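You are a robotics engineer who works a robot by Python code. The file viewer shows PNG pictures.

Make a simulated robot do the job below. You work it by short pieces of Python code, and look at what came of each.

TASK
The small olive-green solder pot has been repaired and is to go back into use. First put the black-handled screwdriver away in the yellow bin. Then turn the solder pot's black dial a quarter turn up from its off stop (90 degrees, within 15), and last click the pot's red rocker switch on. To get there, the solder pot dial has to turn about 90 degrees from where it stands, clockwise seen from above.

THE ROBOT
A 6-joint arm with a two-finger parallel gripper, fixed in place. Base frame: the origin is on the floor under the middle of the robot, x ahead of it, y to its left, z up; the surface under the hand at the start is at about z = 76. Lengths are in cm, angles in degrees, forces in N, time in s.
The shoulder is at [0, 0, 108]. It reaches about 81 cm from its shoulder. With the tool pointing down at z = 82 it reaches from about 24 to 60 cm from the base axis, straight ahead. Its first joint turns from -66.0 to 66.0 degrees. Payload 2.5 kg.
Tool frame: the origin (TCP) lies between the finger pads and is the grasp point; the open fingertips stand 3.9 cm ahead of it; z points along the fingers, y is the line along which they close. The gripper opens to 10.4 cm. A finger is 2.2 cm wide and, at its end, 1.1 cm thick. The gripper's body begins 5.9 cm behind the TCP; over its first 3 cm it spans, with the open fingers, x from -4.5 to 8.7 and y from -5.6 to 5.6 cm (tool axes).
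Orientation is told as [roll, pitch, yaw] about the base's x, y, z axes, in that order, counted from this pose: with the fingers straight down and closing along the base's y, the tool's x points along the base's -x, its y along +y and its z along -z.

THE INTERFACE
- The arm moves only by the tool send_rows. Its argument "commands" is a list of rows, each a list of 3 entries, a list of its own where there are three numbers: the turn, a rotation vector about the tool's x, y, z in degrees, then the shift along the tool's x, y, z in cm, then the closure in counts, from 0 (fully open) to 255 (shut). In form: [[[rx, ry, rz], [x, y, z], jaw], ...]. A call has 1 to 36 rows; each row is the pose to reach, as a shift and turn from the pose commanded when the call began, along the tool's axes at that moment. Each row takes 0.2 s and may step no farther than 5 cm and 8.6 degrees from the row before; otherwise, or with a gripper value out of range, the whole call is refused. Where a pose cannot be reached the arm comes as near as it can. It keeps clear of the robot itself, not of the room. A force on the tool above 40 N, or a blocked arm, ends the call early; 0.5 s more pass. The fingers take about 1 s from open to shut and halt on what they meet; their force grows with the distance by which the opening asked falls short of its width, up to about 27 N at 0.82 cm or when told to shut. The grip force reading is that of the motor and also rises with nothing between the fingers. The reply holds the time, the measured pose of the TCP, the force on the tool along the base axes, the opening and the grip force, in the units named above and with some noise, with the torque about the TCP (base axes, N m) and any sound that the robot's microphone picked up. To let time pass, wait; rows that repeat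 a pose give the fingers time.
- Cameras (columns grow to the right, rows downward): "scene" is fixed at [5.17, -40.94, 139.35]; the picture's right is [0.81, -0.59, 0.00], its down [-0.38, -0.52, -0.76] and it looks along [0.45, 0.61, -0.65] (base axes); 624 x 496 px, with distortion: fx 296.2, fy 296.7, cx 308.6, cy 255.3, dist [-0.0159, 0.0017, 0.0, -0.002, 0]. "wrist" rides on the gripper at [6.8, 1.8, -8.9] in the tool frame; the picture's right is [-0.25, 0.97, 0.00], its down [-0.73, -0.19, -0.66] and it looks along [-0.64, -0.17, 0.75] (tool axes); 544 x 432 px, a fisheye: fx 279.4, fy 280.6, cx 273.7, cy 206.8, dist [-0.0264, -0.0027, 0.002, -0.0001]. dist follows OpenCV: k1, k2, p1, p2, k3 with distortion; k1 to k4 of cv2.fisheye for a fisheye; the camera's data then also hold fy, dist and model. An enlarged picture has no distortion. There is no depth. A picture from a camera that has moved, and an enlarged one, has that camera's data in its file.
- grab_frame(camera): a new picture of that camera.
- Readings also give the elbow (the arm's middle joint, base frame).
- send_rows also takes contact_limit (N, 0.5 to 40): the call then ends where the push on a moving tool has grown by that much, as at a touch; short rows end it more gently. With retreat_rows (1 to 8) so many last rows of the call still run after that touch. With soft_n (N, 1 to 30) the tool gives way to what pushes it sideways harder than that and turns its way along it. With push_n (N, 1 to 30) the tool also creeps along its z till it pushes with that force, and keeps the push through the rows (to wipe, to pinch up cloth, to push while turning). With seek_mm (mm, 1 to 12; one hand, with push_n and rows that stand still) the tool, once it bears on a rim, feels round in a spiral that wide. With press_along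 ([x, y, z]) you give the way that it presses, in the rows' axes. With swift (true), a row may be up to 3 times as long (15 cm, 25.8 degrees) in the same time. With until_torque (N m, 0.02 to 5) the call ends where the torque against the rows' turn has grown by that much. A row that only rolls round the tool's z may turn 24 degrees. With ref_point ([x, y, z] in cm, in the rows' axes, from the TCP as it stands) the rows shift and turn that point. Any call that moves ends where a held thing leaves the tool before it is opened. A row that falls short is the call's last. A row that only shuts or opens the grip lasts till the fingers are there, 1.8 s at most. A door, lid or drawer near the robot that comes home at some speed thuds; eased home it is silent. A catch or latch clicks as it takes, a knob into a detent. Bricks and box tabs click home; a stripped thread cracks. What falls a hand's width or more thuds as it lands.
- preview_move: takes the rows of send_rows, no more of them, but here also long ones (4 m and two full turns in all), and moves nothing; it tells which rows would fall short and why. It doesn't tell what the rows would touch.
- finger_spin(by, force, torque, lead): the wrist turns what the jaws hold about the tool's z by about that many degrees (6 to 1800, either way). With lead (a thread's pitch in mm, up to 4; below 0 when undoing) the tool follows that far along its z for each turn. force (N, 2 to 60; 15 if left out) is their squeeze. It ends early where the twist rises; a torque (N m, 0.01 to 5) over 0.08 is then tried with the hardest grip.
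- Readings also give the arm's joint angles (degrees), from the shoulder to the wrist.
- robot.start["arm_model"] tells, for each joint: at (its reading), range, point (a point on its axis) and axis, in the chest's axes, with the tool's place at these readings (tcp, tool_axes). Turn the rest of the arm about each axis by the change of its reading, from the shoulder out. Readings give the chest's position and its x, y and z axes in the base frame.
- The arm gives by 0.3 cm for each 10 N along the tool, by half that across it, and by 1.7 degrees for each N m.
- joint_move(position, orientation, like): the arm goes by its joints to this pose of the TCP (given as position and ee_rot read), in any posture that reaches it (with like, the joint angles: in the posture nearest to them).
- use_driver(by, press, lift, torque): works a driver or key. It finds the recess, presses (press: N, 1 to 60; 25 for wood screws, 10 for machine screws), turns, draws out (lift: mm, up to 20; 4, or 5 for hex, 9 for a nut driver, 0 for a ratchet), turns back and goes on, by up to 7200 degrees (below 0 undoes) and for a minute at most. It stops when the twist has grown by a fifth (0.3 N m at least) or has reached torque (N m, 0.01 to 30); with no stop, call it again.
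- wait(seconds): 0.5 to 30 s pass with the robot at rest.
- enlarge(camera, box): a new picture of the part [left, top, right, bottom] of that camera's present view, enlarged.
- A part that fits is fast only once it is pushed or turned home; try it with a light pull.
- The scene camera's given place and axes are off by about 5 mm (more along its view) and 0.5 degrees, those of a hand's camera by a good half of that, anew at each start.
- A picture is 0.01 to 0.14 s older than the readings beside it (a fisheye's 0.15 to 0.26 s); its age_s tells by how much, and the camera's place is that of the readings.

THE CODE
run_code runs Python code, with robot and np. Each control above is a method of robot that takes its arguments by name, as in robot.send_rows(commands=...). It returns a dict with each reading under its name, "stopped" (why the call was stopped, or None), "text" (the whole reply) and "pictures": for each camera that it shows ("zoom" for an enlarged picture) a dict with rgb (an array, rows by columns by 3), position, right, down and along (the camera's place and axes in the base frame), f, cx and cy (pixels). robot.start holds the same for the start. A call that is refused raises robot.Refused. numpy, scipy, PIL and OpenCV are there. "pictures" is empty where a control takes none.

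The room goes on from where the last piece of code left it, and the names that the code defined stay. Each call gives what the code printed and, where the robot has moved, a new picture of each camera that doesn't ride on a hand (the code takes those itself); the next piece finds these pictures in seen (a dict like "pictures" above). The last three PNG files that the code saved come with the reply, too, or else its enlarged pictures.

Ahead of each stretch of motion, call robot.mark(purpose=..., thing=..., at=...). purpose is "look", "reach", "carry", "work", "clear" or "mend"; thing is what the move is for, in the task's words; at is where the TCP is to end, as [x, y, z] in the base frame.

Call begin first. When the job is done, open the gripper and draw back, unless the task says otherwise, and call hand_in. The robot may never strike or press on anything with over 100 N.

Request:
begin()

```text
The code runs in /workdir/runs/start0.
t: 0.0
position: [36.81, -3.72, 112.87]
ee_rot: [-0.1, -0.1, -0.1]
wrist_force: [-0.4, -0.5, -0.3]
wrist_torque: [0.04, 0.0, 0.02]
width: 10.38
grasp_force: 0.1
joint angles: [5.7, 13.6, 0.0, 94.4, -24.8, 85.3, -30.3]
elbow: [10.36, -0.85, 139.21]
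chest position: [-0.03, -0.04, 107.93]
chest axes: [[1.0, 0.0, 0.0], [0.0, 1.0, 0.0], [0.0, 0.0, 1.0]]
at 0 s; pictures: scene
```

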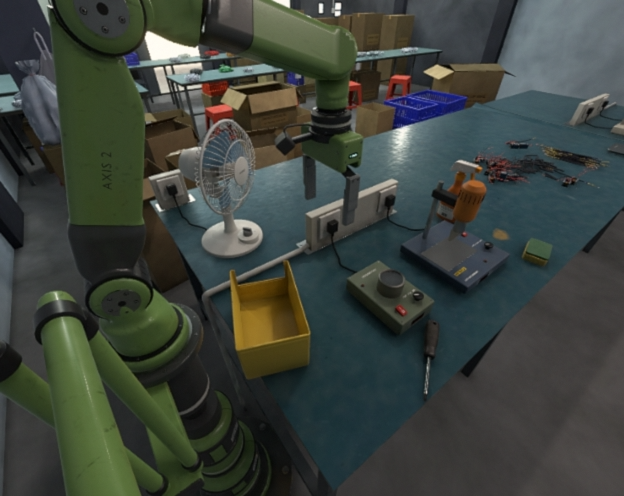

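```python
from PIL import Image
print(robot.start.keys())
print(robot.start['arm_model'])
for k,v in robot.start['pictures']['scene'].items():
    if k!='rgb': print(k,v)
def save(p,name,scale=1):
    im=Image.fromarray(np.asarray(p['rgb']).astype(np.uint8))
    if scale!=1: im=im.resize((int(im.width*scale),int(im.height*scale)),Image.LANCZOS)
    im.save(name)
w=robot.grab_frame(camera='wrist')
print(w['text'])
W0=w['pictures']['wrist']
print({k:v for k,v in W0.items() if k!='rgb'})
save(W0,'w0.png',2)
z=robot.enlarge(camera='scene',box=[335,245,455,345])
Z1=z['pictures']['zoom']; save(Z1,'z1.png')
print({k:v for k,v in Z1.items() if k!='rgb'},Z1['rgb'].shape)
z=robot.enlarge(camera='scene',box=[370,305,495,405])
Z2=z['pictures']['zoom']; save(Z2,'z2.png')
print({k:v for k,v in Z2.items() if k!='rgb'},Z2['rgb'].shape)
```

```text
dict_keys(['stopped', 'text', 't', 'position', 'ee_rot', 'wrist_force', 'wrist_torque', 'width', 'grasp_force', 'joint angles', 'elbow', 'chest position', 'chest axes', 'pictures', 'arm_model'])
{'at': [5.67, 13.62, 0.0, 94.4, -24.8, 85.31, -30.3], 'range': [[-64.0, 64.0], [-84.0, 118.0], [0.0, 0.0], [2.0, 147.0], [-164.0, 164.0], [-164.0, 164.0], [-172.0, 172.0]], 'point': [[0.0, 0.0, -11.5], [0.0, 0.0, 0.0], [2.32, -0.23, 9.62], [10.38, -1.03, 31.43], [19.4, -1.93, 31.36], [36.77, -3.65, 25.67], [36.79, -3.66, 19.27]], 'axis': [[0.0, 0.0, -1.0], [0.0988, 0.9951, 0.0], [0.0, 0.0, 0.0], [0.0988, 0.9951, 0.0], [0.9463, -0.094, -0.3094], [0.4391, 0.7463, -0.5002], [0.002, -0.0012, -1.0]], 'slides': [False, False, False, False, False, False, False], 'tcp': [36.82, -3.68, 4.83], 'tool_axes': [[-1.0, 0.0016, -0.002], [0.0016, 1.0, -0.0012], [0.002, -0.0012, -1.0]]}
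position [  5.17 -40.94 139.35]
right [ 0.8069 -0.5906  0.    ]
down [-0.3824 -0.5225 -0.7621]
along [ 0.4501  0.615  -0.6475]
f 296.2
cx 308.6
cy 255.3
fy 296.7
dist [-0.0159  0.0017  0.     -0.002   0.    ]
model radial
age_s 0.042
taken
{'position': array([ 30.03,  -1.8 , 121.69]), 'right': array([2.550e-01, 9.669e-01, 3.000e-04]), 'down': array([ 0.7269, -0.1919,  0.6593]), 'along': array([ 0.6375, -0.168 , -0.7518]), 'f': 279.4, 'cx': 273.7, 'cy': 206.8, 'fy': 280.6, 'dist': array([-0.0264, -0.0027,  0.002 , -0.0001]), 'model': 'fisheye', 'age_s': 0.174}
{'position': array([  5.17, -40.94, 139.35]), 'right': array([ 0.8069, -0.5906,  0.    ]), 'down': array([-0.3824, -0.5225, -0.7621]), 'along': array([ 0.4501,  0.615 , -0.6475]), 'f': 1463.2, 'cx': -118.1, 'cy': 50.9, 'age_s': 0.042} (497, 624, 3)
{'position': array([  5.17, -40.94, 139.35]), 'right': array([ 0.8069, -0.5906,  0.    ]), 'down': array([-0.3824, -0.5225, -0.7621]), 'along': array([ 0.4501,  0.615 , -0.6475]), 'f': 1447.4, 'cx': -300.6, 'cy': -242.9, 'age_s': 0.042} (497, 624, 3)
at 0 s; pictures: w0.png, z1.png, z2.png
```

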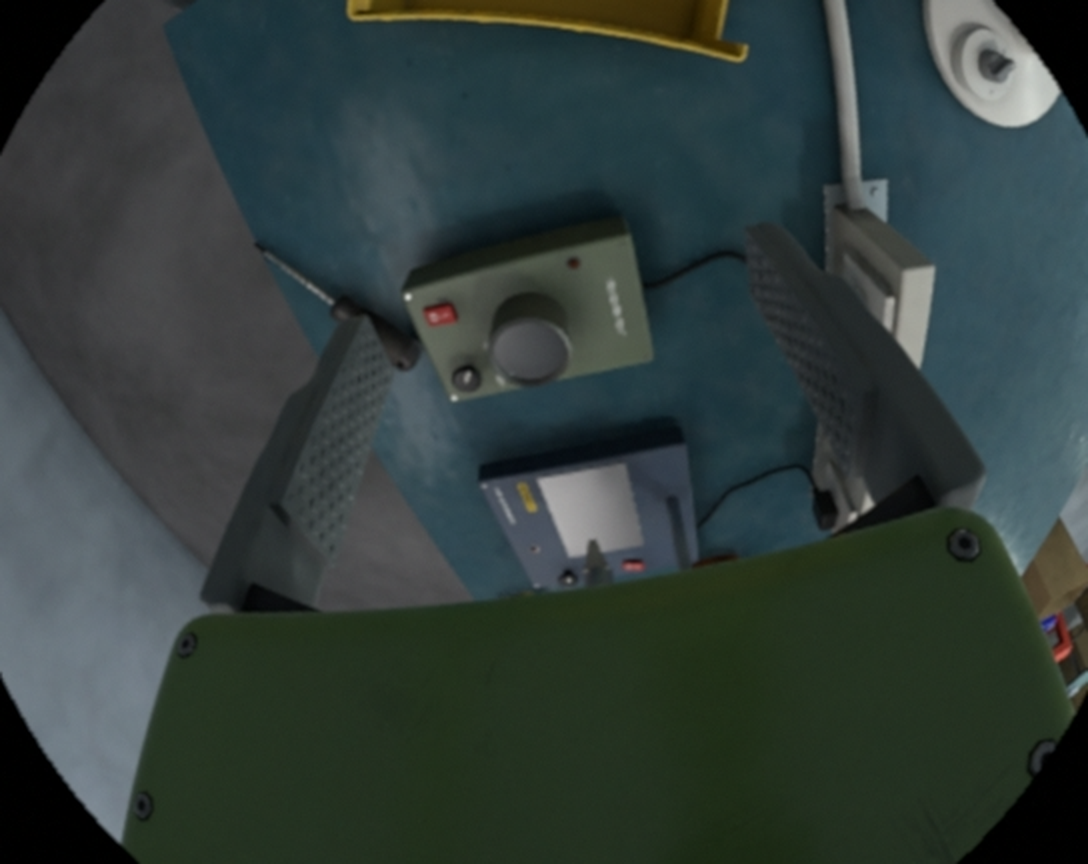

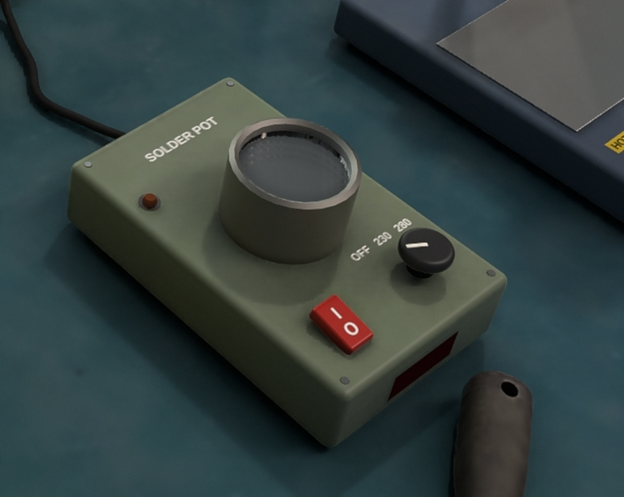

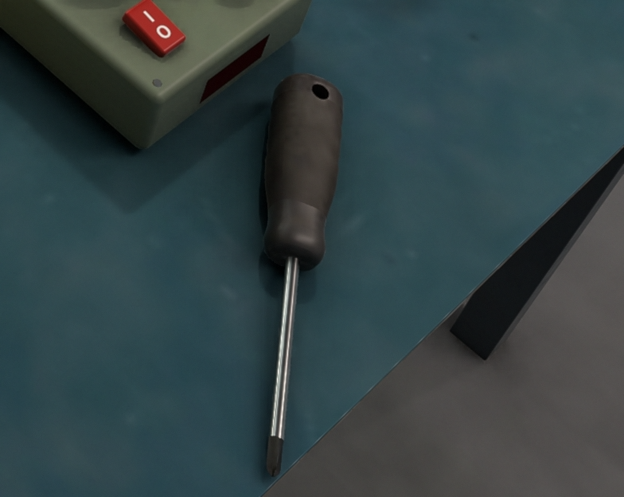

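```python
import cv2
def ray(p,u,v):
    fy=p.get('fy',p['f'])
    if 'dist' in p and p.get('model') is not None:
        K=np.array([[p['f'],0,p['cx']],[0,fy,p['cy']],[0,0,1.]])
        pt=np.array([[[u,v]]],float)
        if p['model']=='fisheye': x,y=cv2.fisheye.undistortPoints(pt,K,np.array(p['dist'],float))[0,0]
        else: x,y=cv2.undistortPoints(pt,K,np.array(p['dist'],float))[0,0]
    else:
        x=(u-p['cx'])/p['f']; y=(v-p['cy'])/fy
    d=np.array(p['right'])*x+np.array(p['down'])*y+np.array(p['along'])
    return np.array(p['position'],float),d/np.linalg.norm(d)
def onz(p,u,v,z):
    o,d=ray(p,u,v); return o+d*(z-o[2])/d[2]
def tri(*obs):
    A=np.zeros((3,3));b=np.zeros(3);R=[]
    for p,u,v in obs:
        o,d=ray(p,u,v);M=np.eye(3)-np.outer(d,d);A+=M;b+=M@o;R.append((o,M))
    X=np.linalg.solve(A,b)
    return X.round(2),[round(float(np.linalg.norm(M@(X-o))),2) for o,M in R]
def proj(p,X):
    d=np.array(X,float)-np.array(p['position'])
    c=np.array([d@p['right'],d@p['down'],d@p['along']])
    fy=p.get('fy',p['f'])
    if 'dist' in p and p.get('model') is not None:
        K=np.array([[p['f'],0,p['cx']],[0,fy,p['cy']],[0,0,1.]])
        if p['model']=='fisheye': return cv2.fisheye.projectPoints(c.reshape(1,1,3),np.zeros(3),np.zeros(3),K,np.array(p['dist'],float))[0][0,0]
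        return cv2.projectPoints(c.reshape(1,1,3),np.zeros(3),np.zeros(3),K,np.array(p['dist'],float))[0][0,0]
    return np.array([p['cx']+p['f']*c[0]/c[2],p['cy']+fy*c[1]/c[2]])
def zoom(cam,box,name,scale=1):
    p=robot.enlarge(camera=cam,box=[int(b) for b in box])['pictures']['zoom']; save(p,name,scale); return p
WZ1=zoom('wrist',[190,95,340,215],'wz1.png')
WZ2=zoom('wrist',[110,100,230,195],'wz2.png')
Z3=zoom('scene',[195,255,355,385],'z3.png')
for p in (WZ1,WZ2,Z3): print({k:v for k,v in p.items() if k!='rgb'},p['rgb'].shape)
```

```text
{'position': array([ 30.03,  -1.8 , 121.69]), 'right': array([2.550e-01, 9.669e-01, 3.000e-04]), 'down': array([ 0.7269, -0.1919,  0.6593]), 'along': array([ 0.6375, -0.168 , -0.7518]), 'f': 926.2, 'cx': 305.3, 'cy': 460.9, 'age_s': 0.174} (544, 544, 3)
{'position': array([ 30.03,  -1.8 , 121.69]), 'right': array([2.550e-01, 9.669e-01, 3.000e-04]), 'down': array([ 0.7269, -0.1919,  0.6593]), 'along': array([ 0.6375, -0.168 , -0.7518]), 'f': 970.5, 'cx': 697.1, 'cy': 519.0, 'age_s': 0.174} (544, 544, 3)
{'position': array([  5.17, -40.94, 139.35]), 'right': array([ 0.8069, -0.5906,  0.    ]), 'down': array([-0.3824, -0.5225, -0.7621]), 'along': array([ 0.4501,  0.615 , -0.6475]), 'f': 1128.8, 'cx': 439.8, 'cy': 1.2, 'age_s': 0.042} (497, 624, 3)
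at 0 s; pictures: wz1.png, wz2.png, z3.png
```

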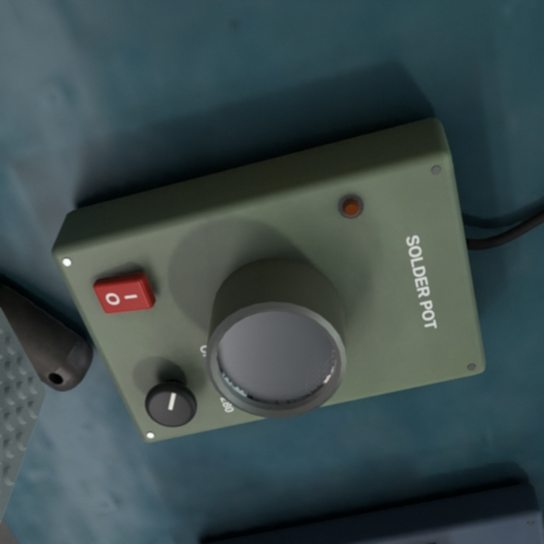

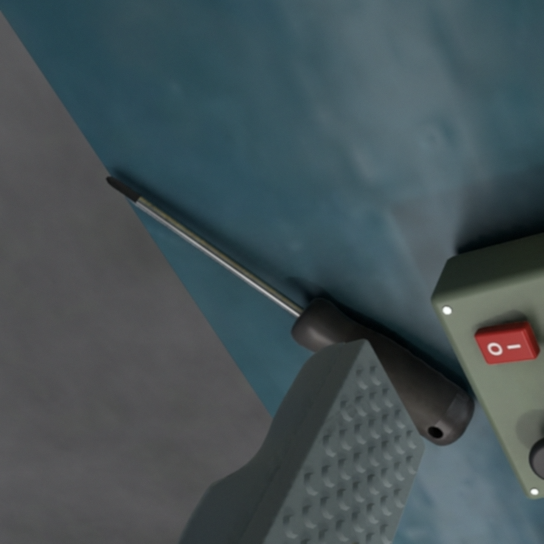

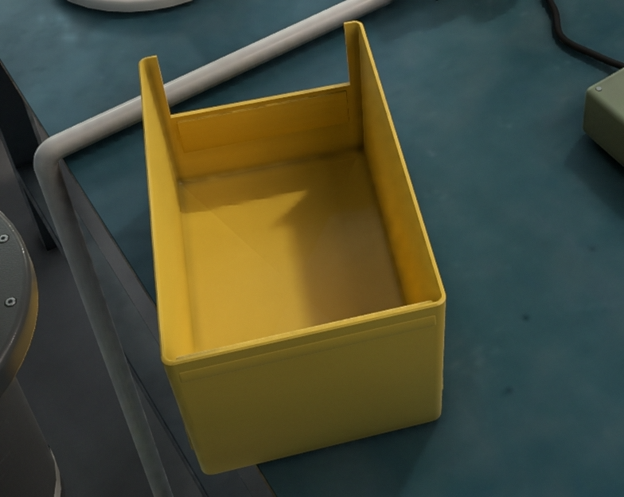

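```python
S0=robot.start['pictures']['scene']
print('screw near rocker',tri((Z1,345,380.5),(WZ1,66.5,261.5)))
print('screw near dial',tri((Z1,490.5,272.5),(WZ1,150.5,435.5)))
print('screw led',tri((Z1,88,163.5),(WZ1,436,170)))
print('screw far',tri((Z1,230,83),(WZ1,471.5,366.5)))
print('led',tri((Z1,149.5,200),(WZ1,351,207.5)))
print('dial top',tri((Z1,427,247),(WZ1,171,406)))
print('O',tri((Z1,351,329),(WZ1,113,299)))
print('I',tri((Z1,336,313),(WZ1,131,297)))
print('pot top',tri((Z1,295,163),(WZ1,277,359)))
print('tip',tri((Z2,273,475),(WZ2,107,179)))
print('tip black',tri((Z2,276,437),(WZ2,138,199)))
print('shaft start',tri((Z2,292,258),(WZ2,302,313)))
print('hole',tri((Z2,320,91),(WZ2,435,432)))
print('bin corner FR',tri((Z3,358,22),(W0,746/2,56/2)))
print('bin corner BR',tri((Z3,444,299),(W0,350/2,17/2)))
for n,(u,v) in dict(BRbot=(440,419),BLbot=(205,474),FRin=(362,149),FLin=(181,182)).items(): print(n,onz(Z3,u,v,76).round(2))
WZ3=zoom('wrist',[160,0,390,100],'wz3.png')
save(S0,'s0.png',2)
```

```text
screw near rocker (array([ 48.98, -18.9 ,  81.21]), [0.13, 0.13])
screw near dial (array([ 60.35, -18.87,  81.32]), [0.14, 0.14])
screw led (array([48.82, -0.64, 81.48]), [0.12, 0.12])
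screw far (array([60.17, -0.61, 81.46]), [0.17, 0.17])
led (array([49.58, -4.76, 81.54]), [0.11, 0.11])
dial top (array([ 57.63, -16.46,  82.85]), [0.19, 0.19])
O (array([ 51.17, -17.26,  81.86]), [0.12, 0.12])
I (array([ 51.16, -16.25,  82.12]), [0.12, 0.12])
pot top (array([54.58, -9.68, 85.26]), [0.22, 0.22])
tip (array([ 40.57, -33.46,  76.59]), [0.1, 0.1])
tip black (array([ 41.8 , -32.54,  76.81]), [0.17, 0.17])
shaft start (array([ 49.08, -27.81,  77.33]), [0.17, 0.17])
hole (array([ 56.48, -23.37,  79.41]), [0.18, 0.18])
bin corner FR (array([34.57,  8.89, 88.59]), [0.14, 0.14])
bin corner BR (array([ 26.25, -12.48,  88.52]), [0.02, 0.02])
BRbot [ 26.21 -12.21  76.  ]
BLbot [13.17 -6.93 76.  ]
FRin [34.37  8.85 76.  ]
FLin [21.95 13.94 76.  ]
at 0 s; pictures: wz3.png, s0.png
```

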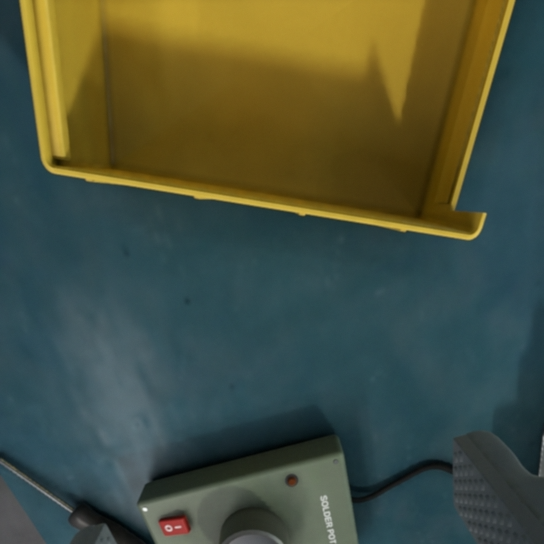

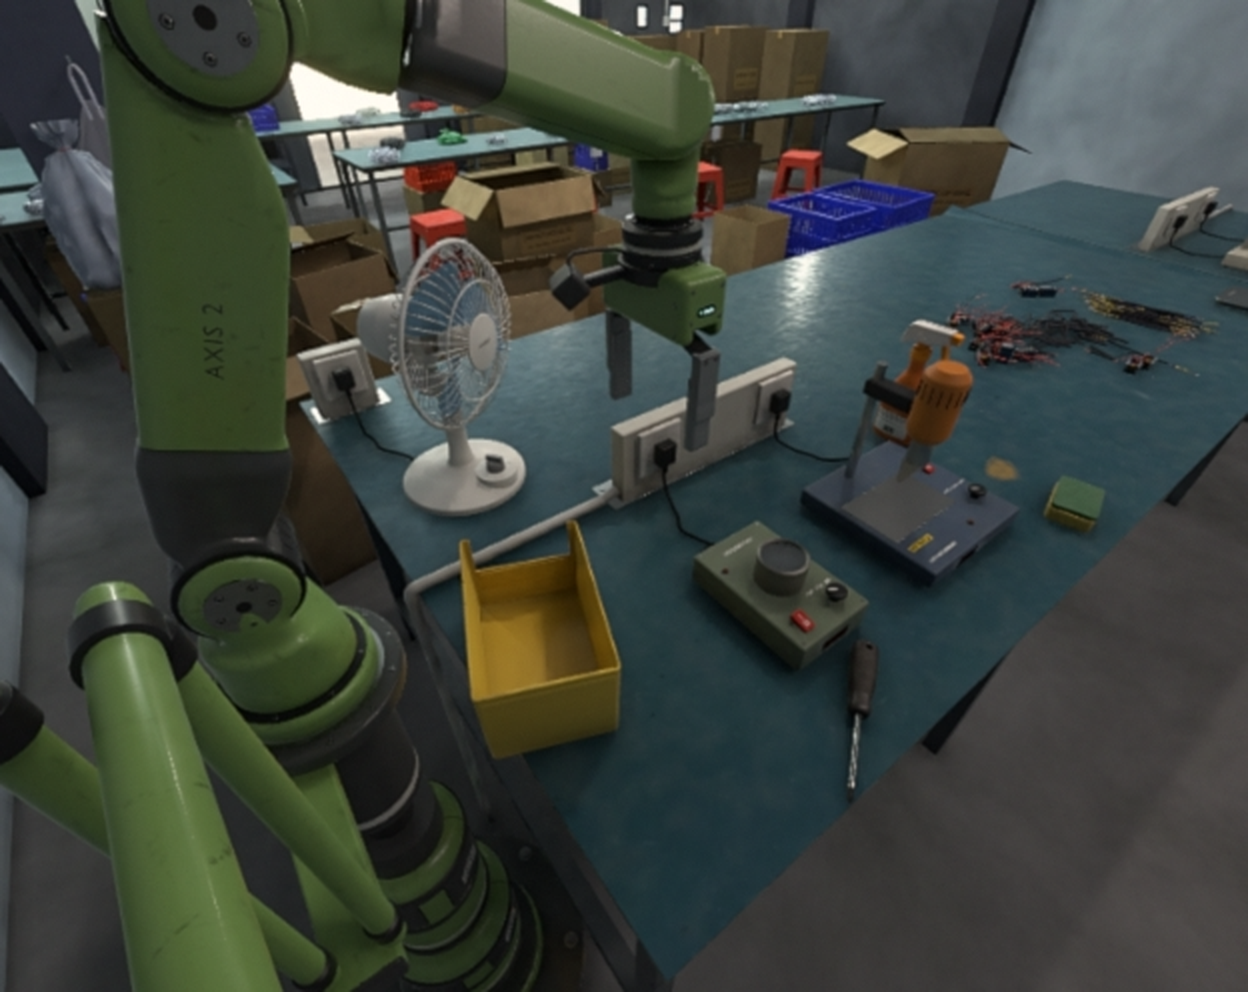

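```python
from scipy.spatial.transform import Rotation as Rot
R0=np.diag([-1.,1,-1])
def RR(rpy): return Rot.from_euler('xyz',rpy,degrees=True).as_matrix()@R0
am=robot.start['arm_model']
CMD={'p':np.array([36.82,-3.69,112.85]),'R':RR([-0.07,-0.11,-0.09]),'j':0}
def row(p,R,j):
    rv=Rot.from_matrix(CMD['R'].T@R).as_rotvec(degrees=True)
    s=CMD['R'].T@(np.array(p,float)-CMD['p'])
    return [[round(float(a),3) for a in rv],[round(float(a),3) for a in s],int(round(j))]
def jaw(w): return 255*(1-w/10.4)
for name,p,y in [('grasp',[52.85,-25.35,80.4],33),('pre',[52.85,-25.35,90],33),('binabove',[25.7,5,97],69),('bin',[25.7,5,80.8],69),('dial',[57.63,-16.46,85.6],69),('dial2',[57.63,-16.46,85.6],-21),('rock',[51.2,-15.3,85.6],0)]:
    print(name,robot.preview_move(commands=[row(p,RR([0,0,y]),0)])['text'])
for n,(u,v) in dict(BL=(163,364),BR=(445,299),FR=(361,21),FL=(139,60),FLlip=(157,56),FRlip=(344,24)).items(): print(n,onz(Z3,u,v,88.55).round(2))
Z4=zoom('scene',[385,277,437,319],'z4.png')
Z5=zoom('scene',[270,110,400,230],'z5.png')
WZ4=zoom('wrist',[200,140,260,200],'wz4.png')
```

```text
grasp every row is in reach
pre every row is in reach
binabove every row is in reach
bin every row is in reach
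dial every row is in reach
dial2 every row is in reach
rock every row is in reach
BL [12.53 -7.25 88.55]
BR [ 26.3  -12.54  88.55]
FR [34.92  8.8  88.55]
FL [21.08 14.15 88.55]
FLlip [22.19 13.8  88.55]
FRlip [33.82  9.22 88.55]
at 0 s; pictures: scene, z4.png, z5.png, wz4.png
```

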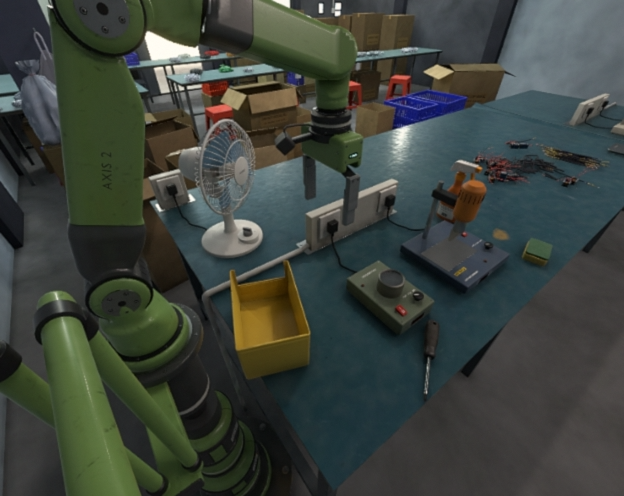

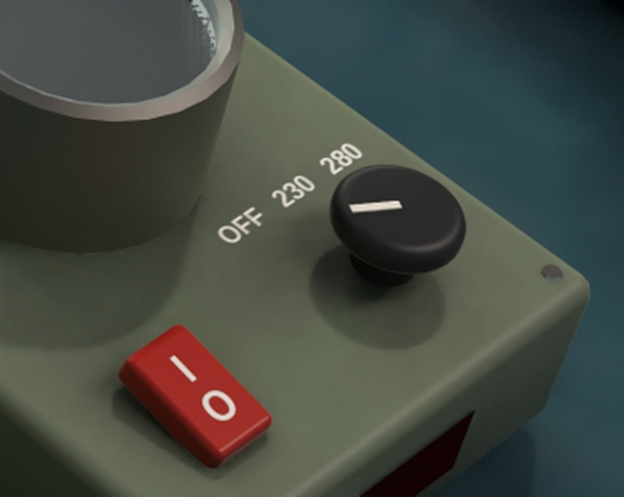

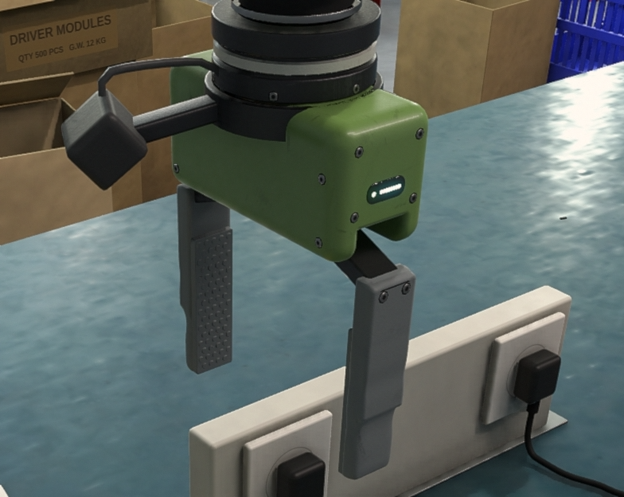

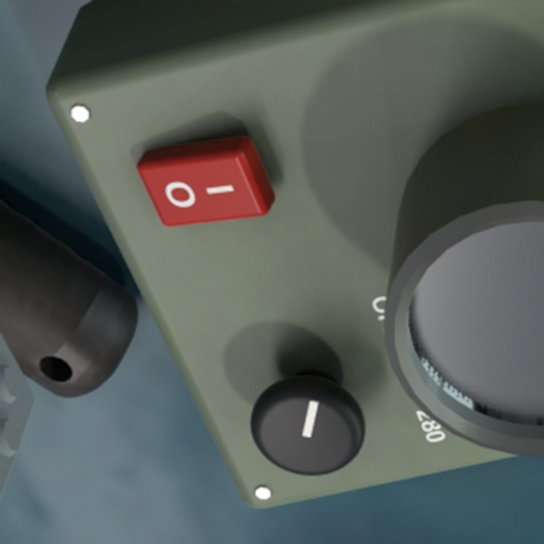

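```python
from PIL import ImageDraw
def overlay(p,polys,name,scale=2,col=(255,0,0)):
    im=Image.fromarray(np.asarray(p['rgb']).astype(np.uint8)); im=im.resize((im.width*scale,im.height*scale),Image.LANCZOS)
    d=ImageDraw.Draw(im)
    for poly in polys:
        pts=[tuple((proj(p,X)+0.5)*scale-0.5) for X in poly]
        if len(pts)==1:
            x,y=pts[0]; d.line([x-4,y,x+4,y],fill=col); d.line([x,y-4,x,y+4],fill=col)
        else: d.line(pts,fill=col,width=1)
    im.save(name)
def tips(p,R,w,ext=3.9):
    out=[]
    for s in (1,-1):
        out.append([p+R@np.array([x,s*y,ext]) for x,y in [(-1.1,w/2),(1.1,w/2),(1.1,w/2+1.1),(-1.1,w/2+1.1),(-1.1,w/2)]])
    return out
overlay(Z5,tips(CMD['p'],CMD['R'],10.4),'o1.png')
overlay(W0,tips(CMD['p'],CMD['R'],10.4),'o2.png')
print('pointer in',tri((Z4,401,205),(WZ4,307.5,436)),'out',tri((Z4,350,208.5),(WZ4,314,402)))
for p,a,b in [(Z4,(401,205),(350,208.5)),(WZ4,(307.5,436),(314,402))]:
    d=onz(p,*b,83)-onz(p,*a,83); print(np.degrees(np.arctan2(d[1],d[0])),np.linalg.norm(d))
print('dial dia',np.linalg.norm(onz(WZ4,251,425,82.7)-onz(WZ4,365,425,82.7)))
print('rocker corners',tri((Z4,131,362),(WZ4,235,153)),tri((Z4,184,327),(WZ4,263,211)),tri((Z4,220,456),(WZ4,141,168)),tri((Z4,271,418),(WZ4,167,224)))
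for uv in [(308,74),(267,140),(340,145),(292,262),(268,205),(326,210)]: print(uv,onz(Z2,*uv,77.8).round(2))
```

```text
pointer in (array([ 57.64, -16.46,  83.06]), [0.16, 0.16]) out (array([ 56.62, -15.91,  83.15]), [0.14, 0.14])
148.9061479018261 1.1344333016121921
151.36558824188376 1.058190239313864
dial dia 2.764057976723369
rocker corners (array([ 50.3 , -15.55,  82.24]), [0.13, 0.13]) (array([ 51.95, -15.54,  82.15]), [0.18, 0.18]) (array([ 50.46, -17.99,  81.52]), [0.11, 0.11]) (array([ 51.99, -17.99,  81.59]), [0.15, 0.15])
(308, 74) [ 58.5  -21.87  77.8 ]
(267, 140) [ 53.4  -23.17  77.8 ]
(340, 145) [ 56.1  -25.51  77.8 ]
(292, 262) [ 48.78 -28.07  77.8 ]
(268, 205) [ 50.37 -25.52  77.8 ]
(326, 210) [ 52.39 -27.34  77.8 ]
at 0 s; pictures: o1.png, o2.png
```

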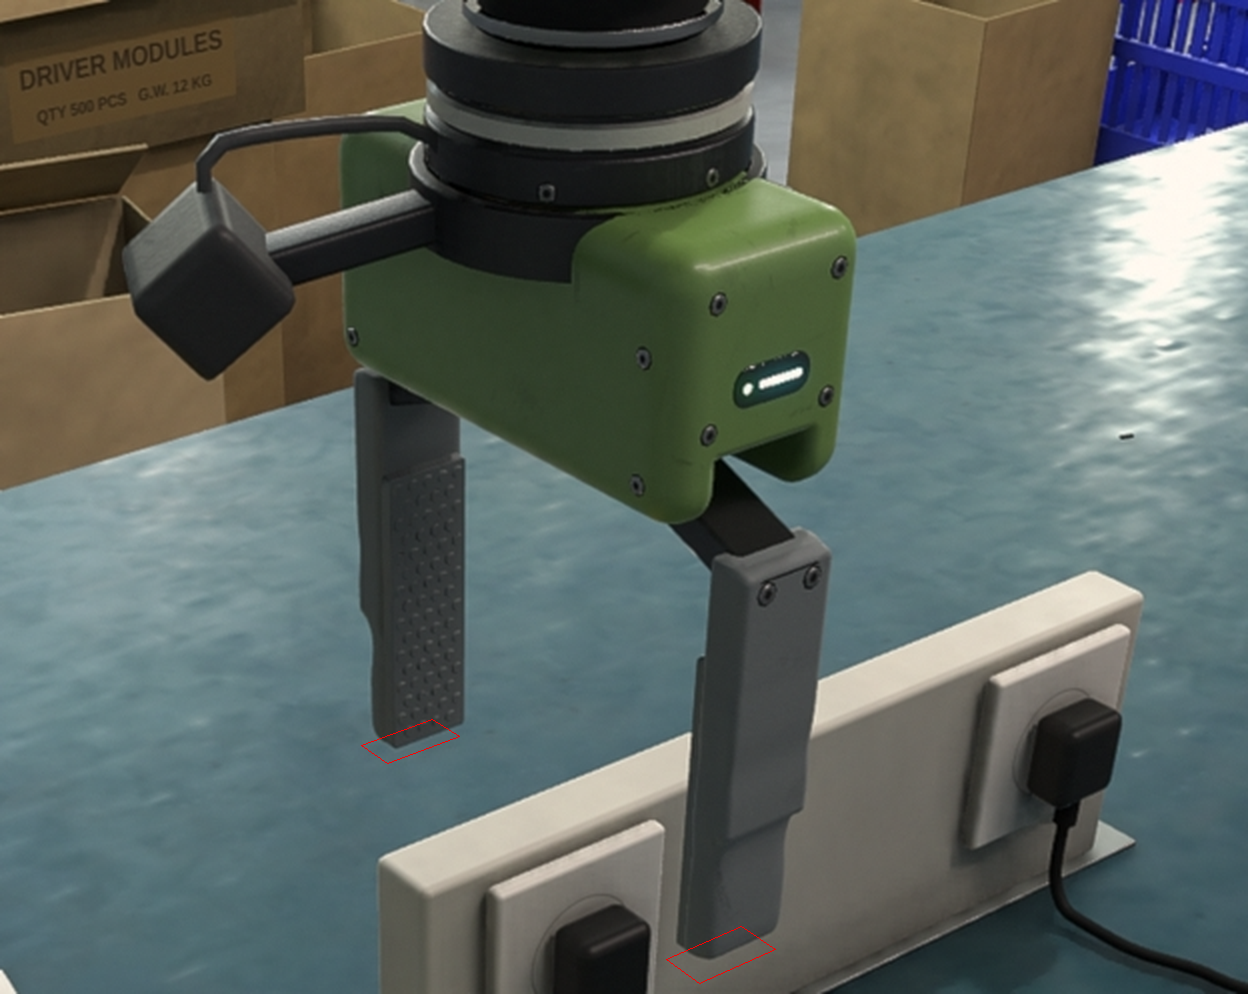

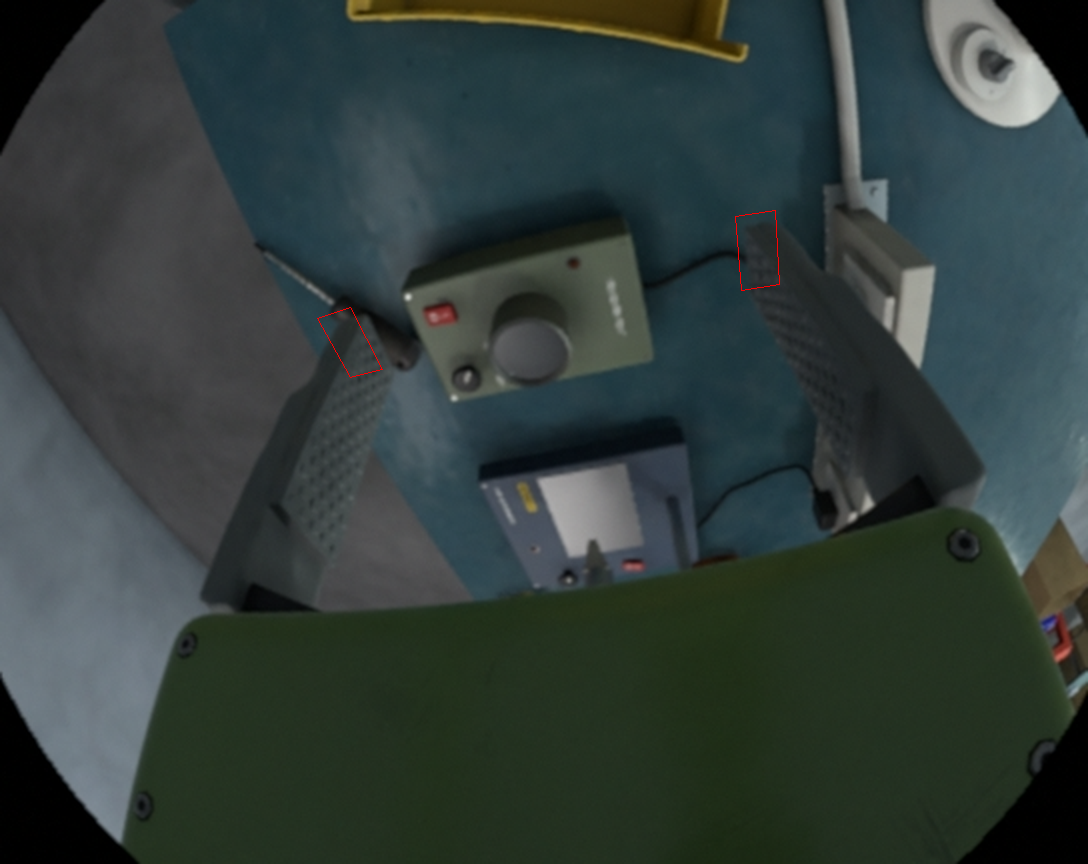

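```python
from scipy.spatial.transform import Slerp
from scipy.interpolate import BSpline
LOG=[]
def send(poses,**kw):
    rows=[row(*q) for q in poses]
    r=robot.send_rows(commands=rows,**kw)
    if r['stopped'] is None:
        CMD.update(p=np.array(poses[-1][0],float),R=poses[-1][1],j=poses[-1][2])
    else:
        CMD.update(p=np.array(r['position'],float),R=RR(r['ee_rot']),j=poses[-1][2])
    LOG.append(r); print(r['text']); return r
def ease(t): return t*t*(3-2*t)
def path(p1,R1=None,j1=None,n=10,via=(),rspan=(0,1),jspan=(0,1)):
    R1=CMD['R'] if R1 is None else R1; j1=CMD['j'] if j1 is None else j1
    P=np.array([CMD['p'],*via,p1],float); k=min(2,len(P)-1)
    t=np.r_[[0]*k,np.linspace(0,1,len(P)-k+1),[1]*k]
    C=BSpline(t,P,k)(np.linspace(0,1,400)); L=np.r_[0,np.cumsum(np.linalg.norm(np.diff(C,axis=0),axis=1))]
    L=L/L[-1] if L[-1]>1e-6 else np.linspace(0,1,400)
    sl=Slerp([0,1],Rot.from_matrix([CMD['R'],R1])); out=[]
    for i in range(1,n+1):
        u=i/n; s=ease(u)
        p=np.array([np.interp(s,L,C[:,a]) for a in range(3)])
        sr=ease(np.clip((u-rspan[0])/(rspan[1]-rspan[0]),0,1)); sj=np.clip((u-jspan[0])/(jspan[1]-jspan[0]),0,1)
        out.append((p,sl(sr).as_matrix(),CMD['j']+(j1-CMD['j'])*sj))
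    return out
robot.mark(purpose='reach',thing='black-handled screwdriver',at=[53.3,-25.2,81])
r=send(path([53.3,-25.2,90],RR([0,0,33]),jaw(5.6),n=16,via=[[52,-24,101]],jspan=(0.1,0.8)))
W1=robot.grab_frame(camera='wrist')['pictures']['wrist']
overlay(W1,tips(CMD['p'],CMD['R'],r['width']),'w1.png')
Z6=zoom('scene',[385,255,495,360],'z6.png'); overlay(Z6,tips(CMD['p'],CMD['R'],r['width']),'z6.png')
```

```text
t: 3.6
position: [53.36, -25.08, 90.01]
ee_rot: [0.1, -0.1, 32.9]
wrist_force: [0.3, 0.5, -0.3]
wrist_torque: [-0.01, -0.01, 0.02]
width: 5.53
grasp_force: 0.0
joint angles: [25.2, 72.2, 0.0, 33.4, -26.0, 88.7, -84.1]
elbow: [29.19, -13.62, 115.35]
joints allow a turn about the tool's z of: [250.0, -80.0]
chest position: [-0.03, -0.04, 107.93]
chest axes: [[1.0, 0.0, 0.0], [0.0, 1.0, 0.0], [0.0, 0.0, 1.0]]
at 4 s; pictures: scene, w1.png, z6.png
```

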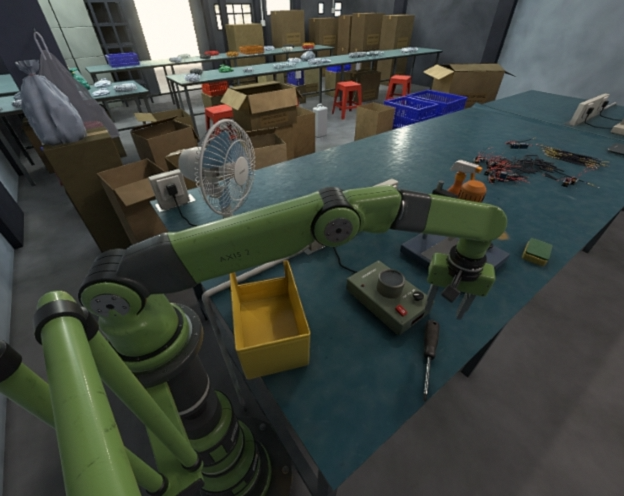

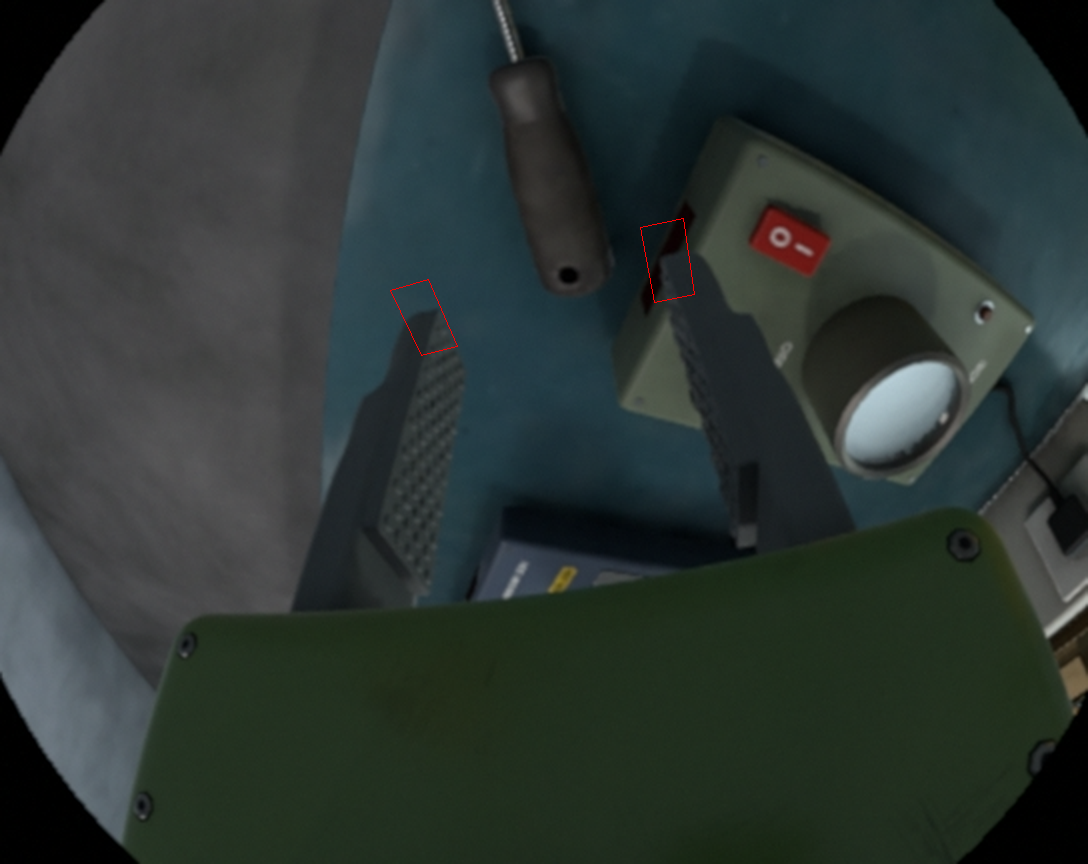

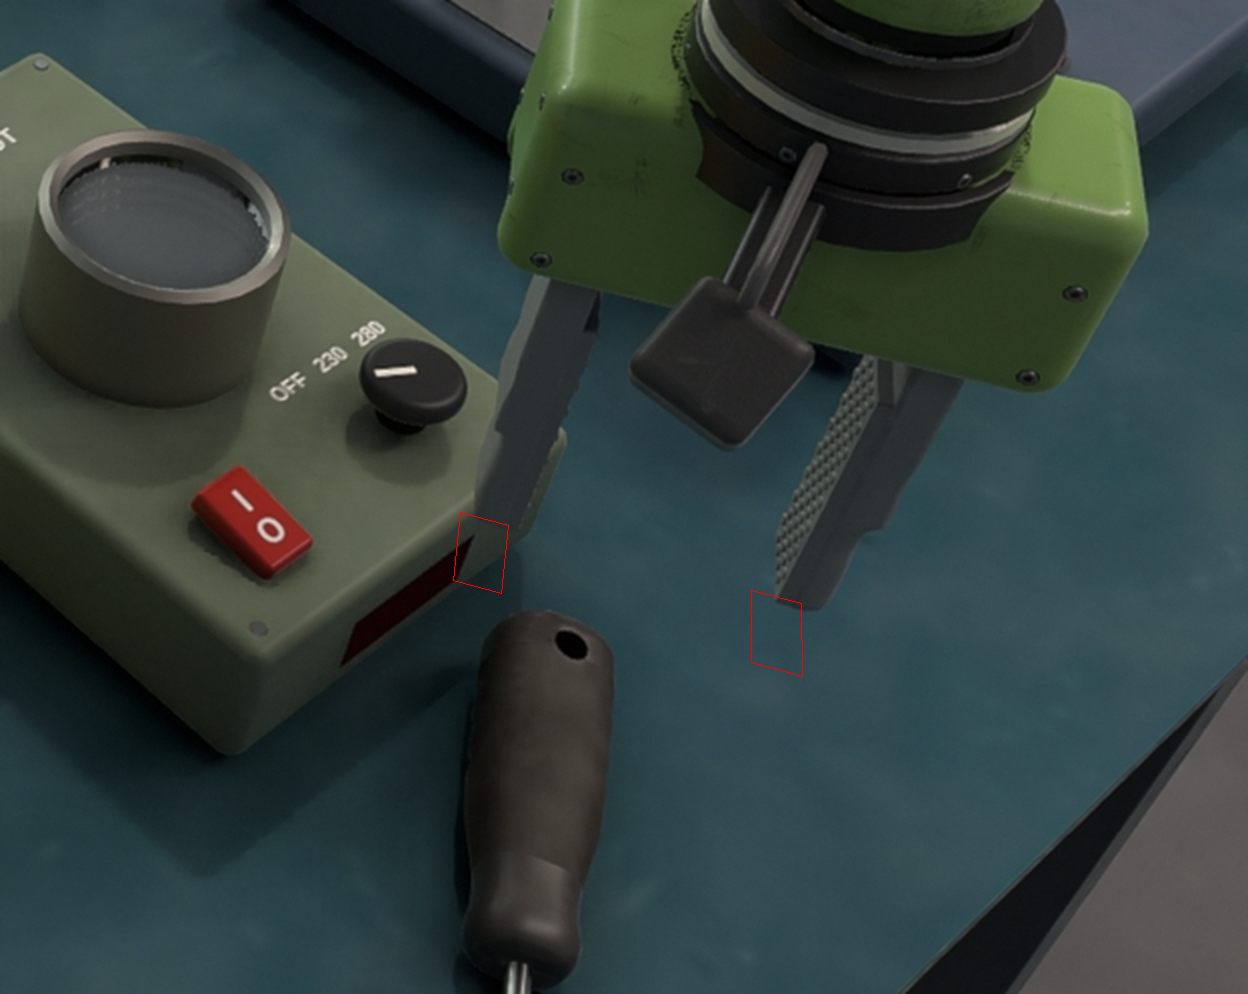

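```python
P1=dict(p=np.array(r['position']),R=RR(r['ee_rot']),w=r['width'])
WA=zoom('wrist',[300,50,530,250],'wa.png',2)
WB=zoom('wrist',[180,10,380,210],'wb.png',2)
save(W1,'w1big.png',3)
for p in (WA,WB): print({k:v for k,v in p.items() if k!='rgb'},p['rgb'].shape)
```

```text
{'position': array([ 46.77, -27.24,  98.85]), 'right': array([-0.3115,  0.9502,  0.0025]), 'down': array([0.7178, 0.2336, 0.6559]), 'along': array([ 0.6228,  0.2061, -0.7548]), 'f': 333.9, 'cx': -32.0, 'cy': 408.3, 'age_s': 0.169} (544, 544, 3)
{'position': array([ 46.77, -27.24,  98.85]), 'right': array([-0.3115,  0.9502,  0.0025]), 'down': array([0.7178, 0.2336, 0.6559]), 'along': array([ 0.6228,  0.2061, -0.7548]), 'f': 578.7, 'cx': 252.3, 'cy': 536.9, 'age_s': 0.169} (544, 544, 3)
at 4 s; pictures: wa.png, wb.png, w1big.png
```

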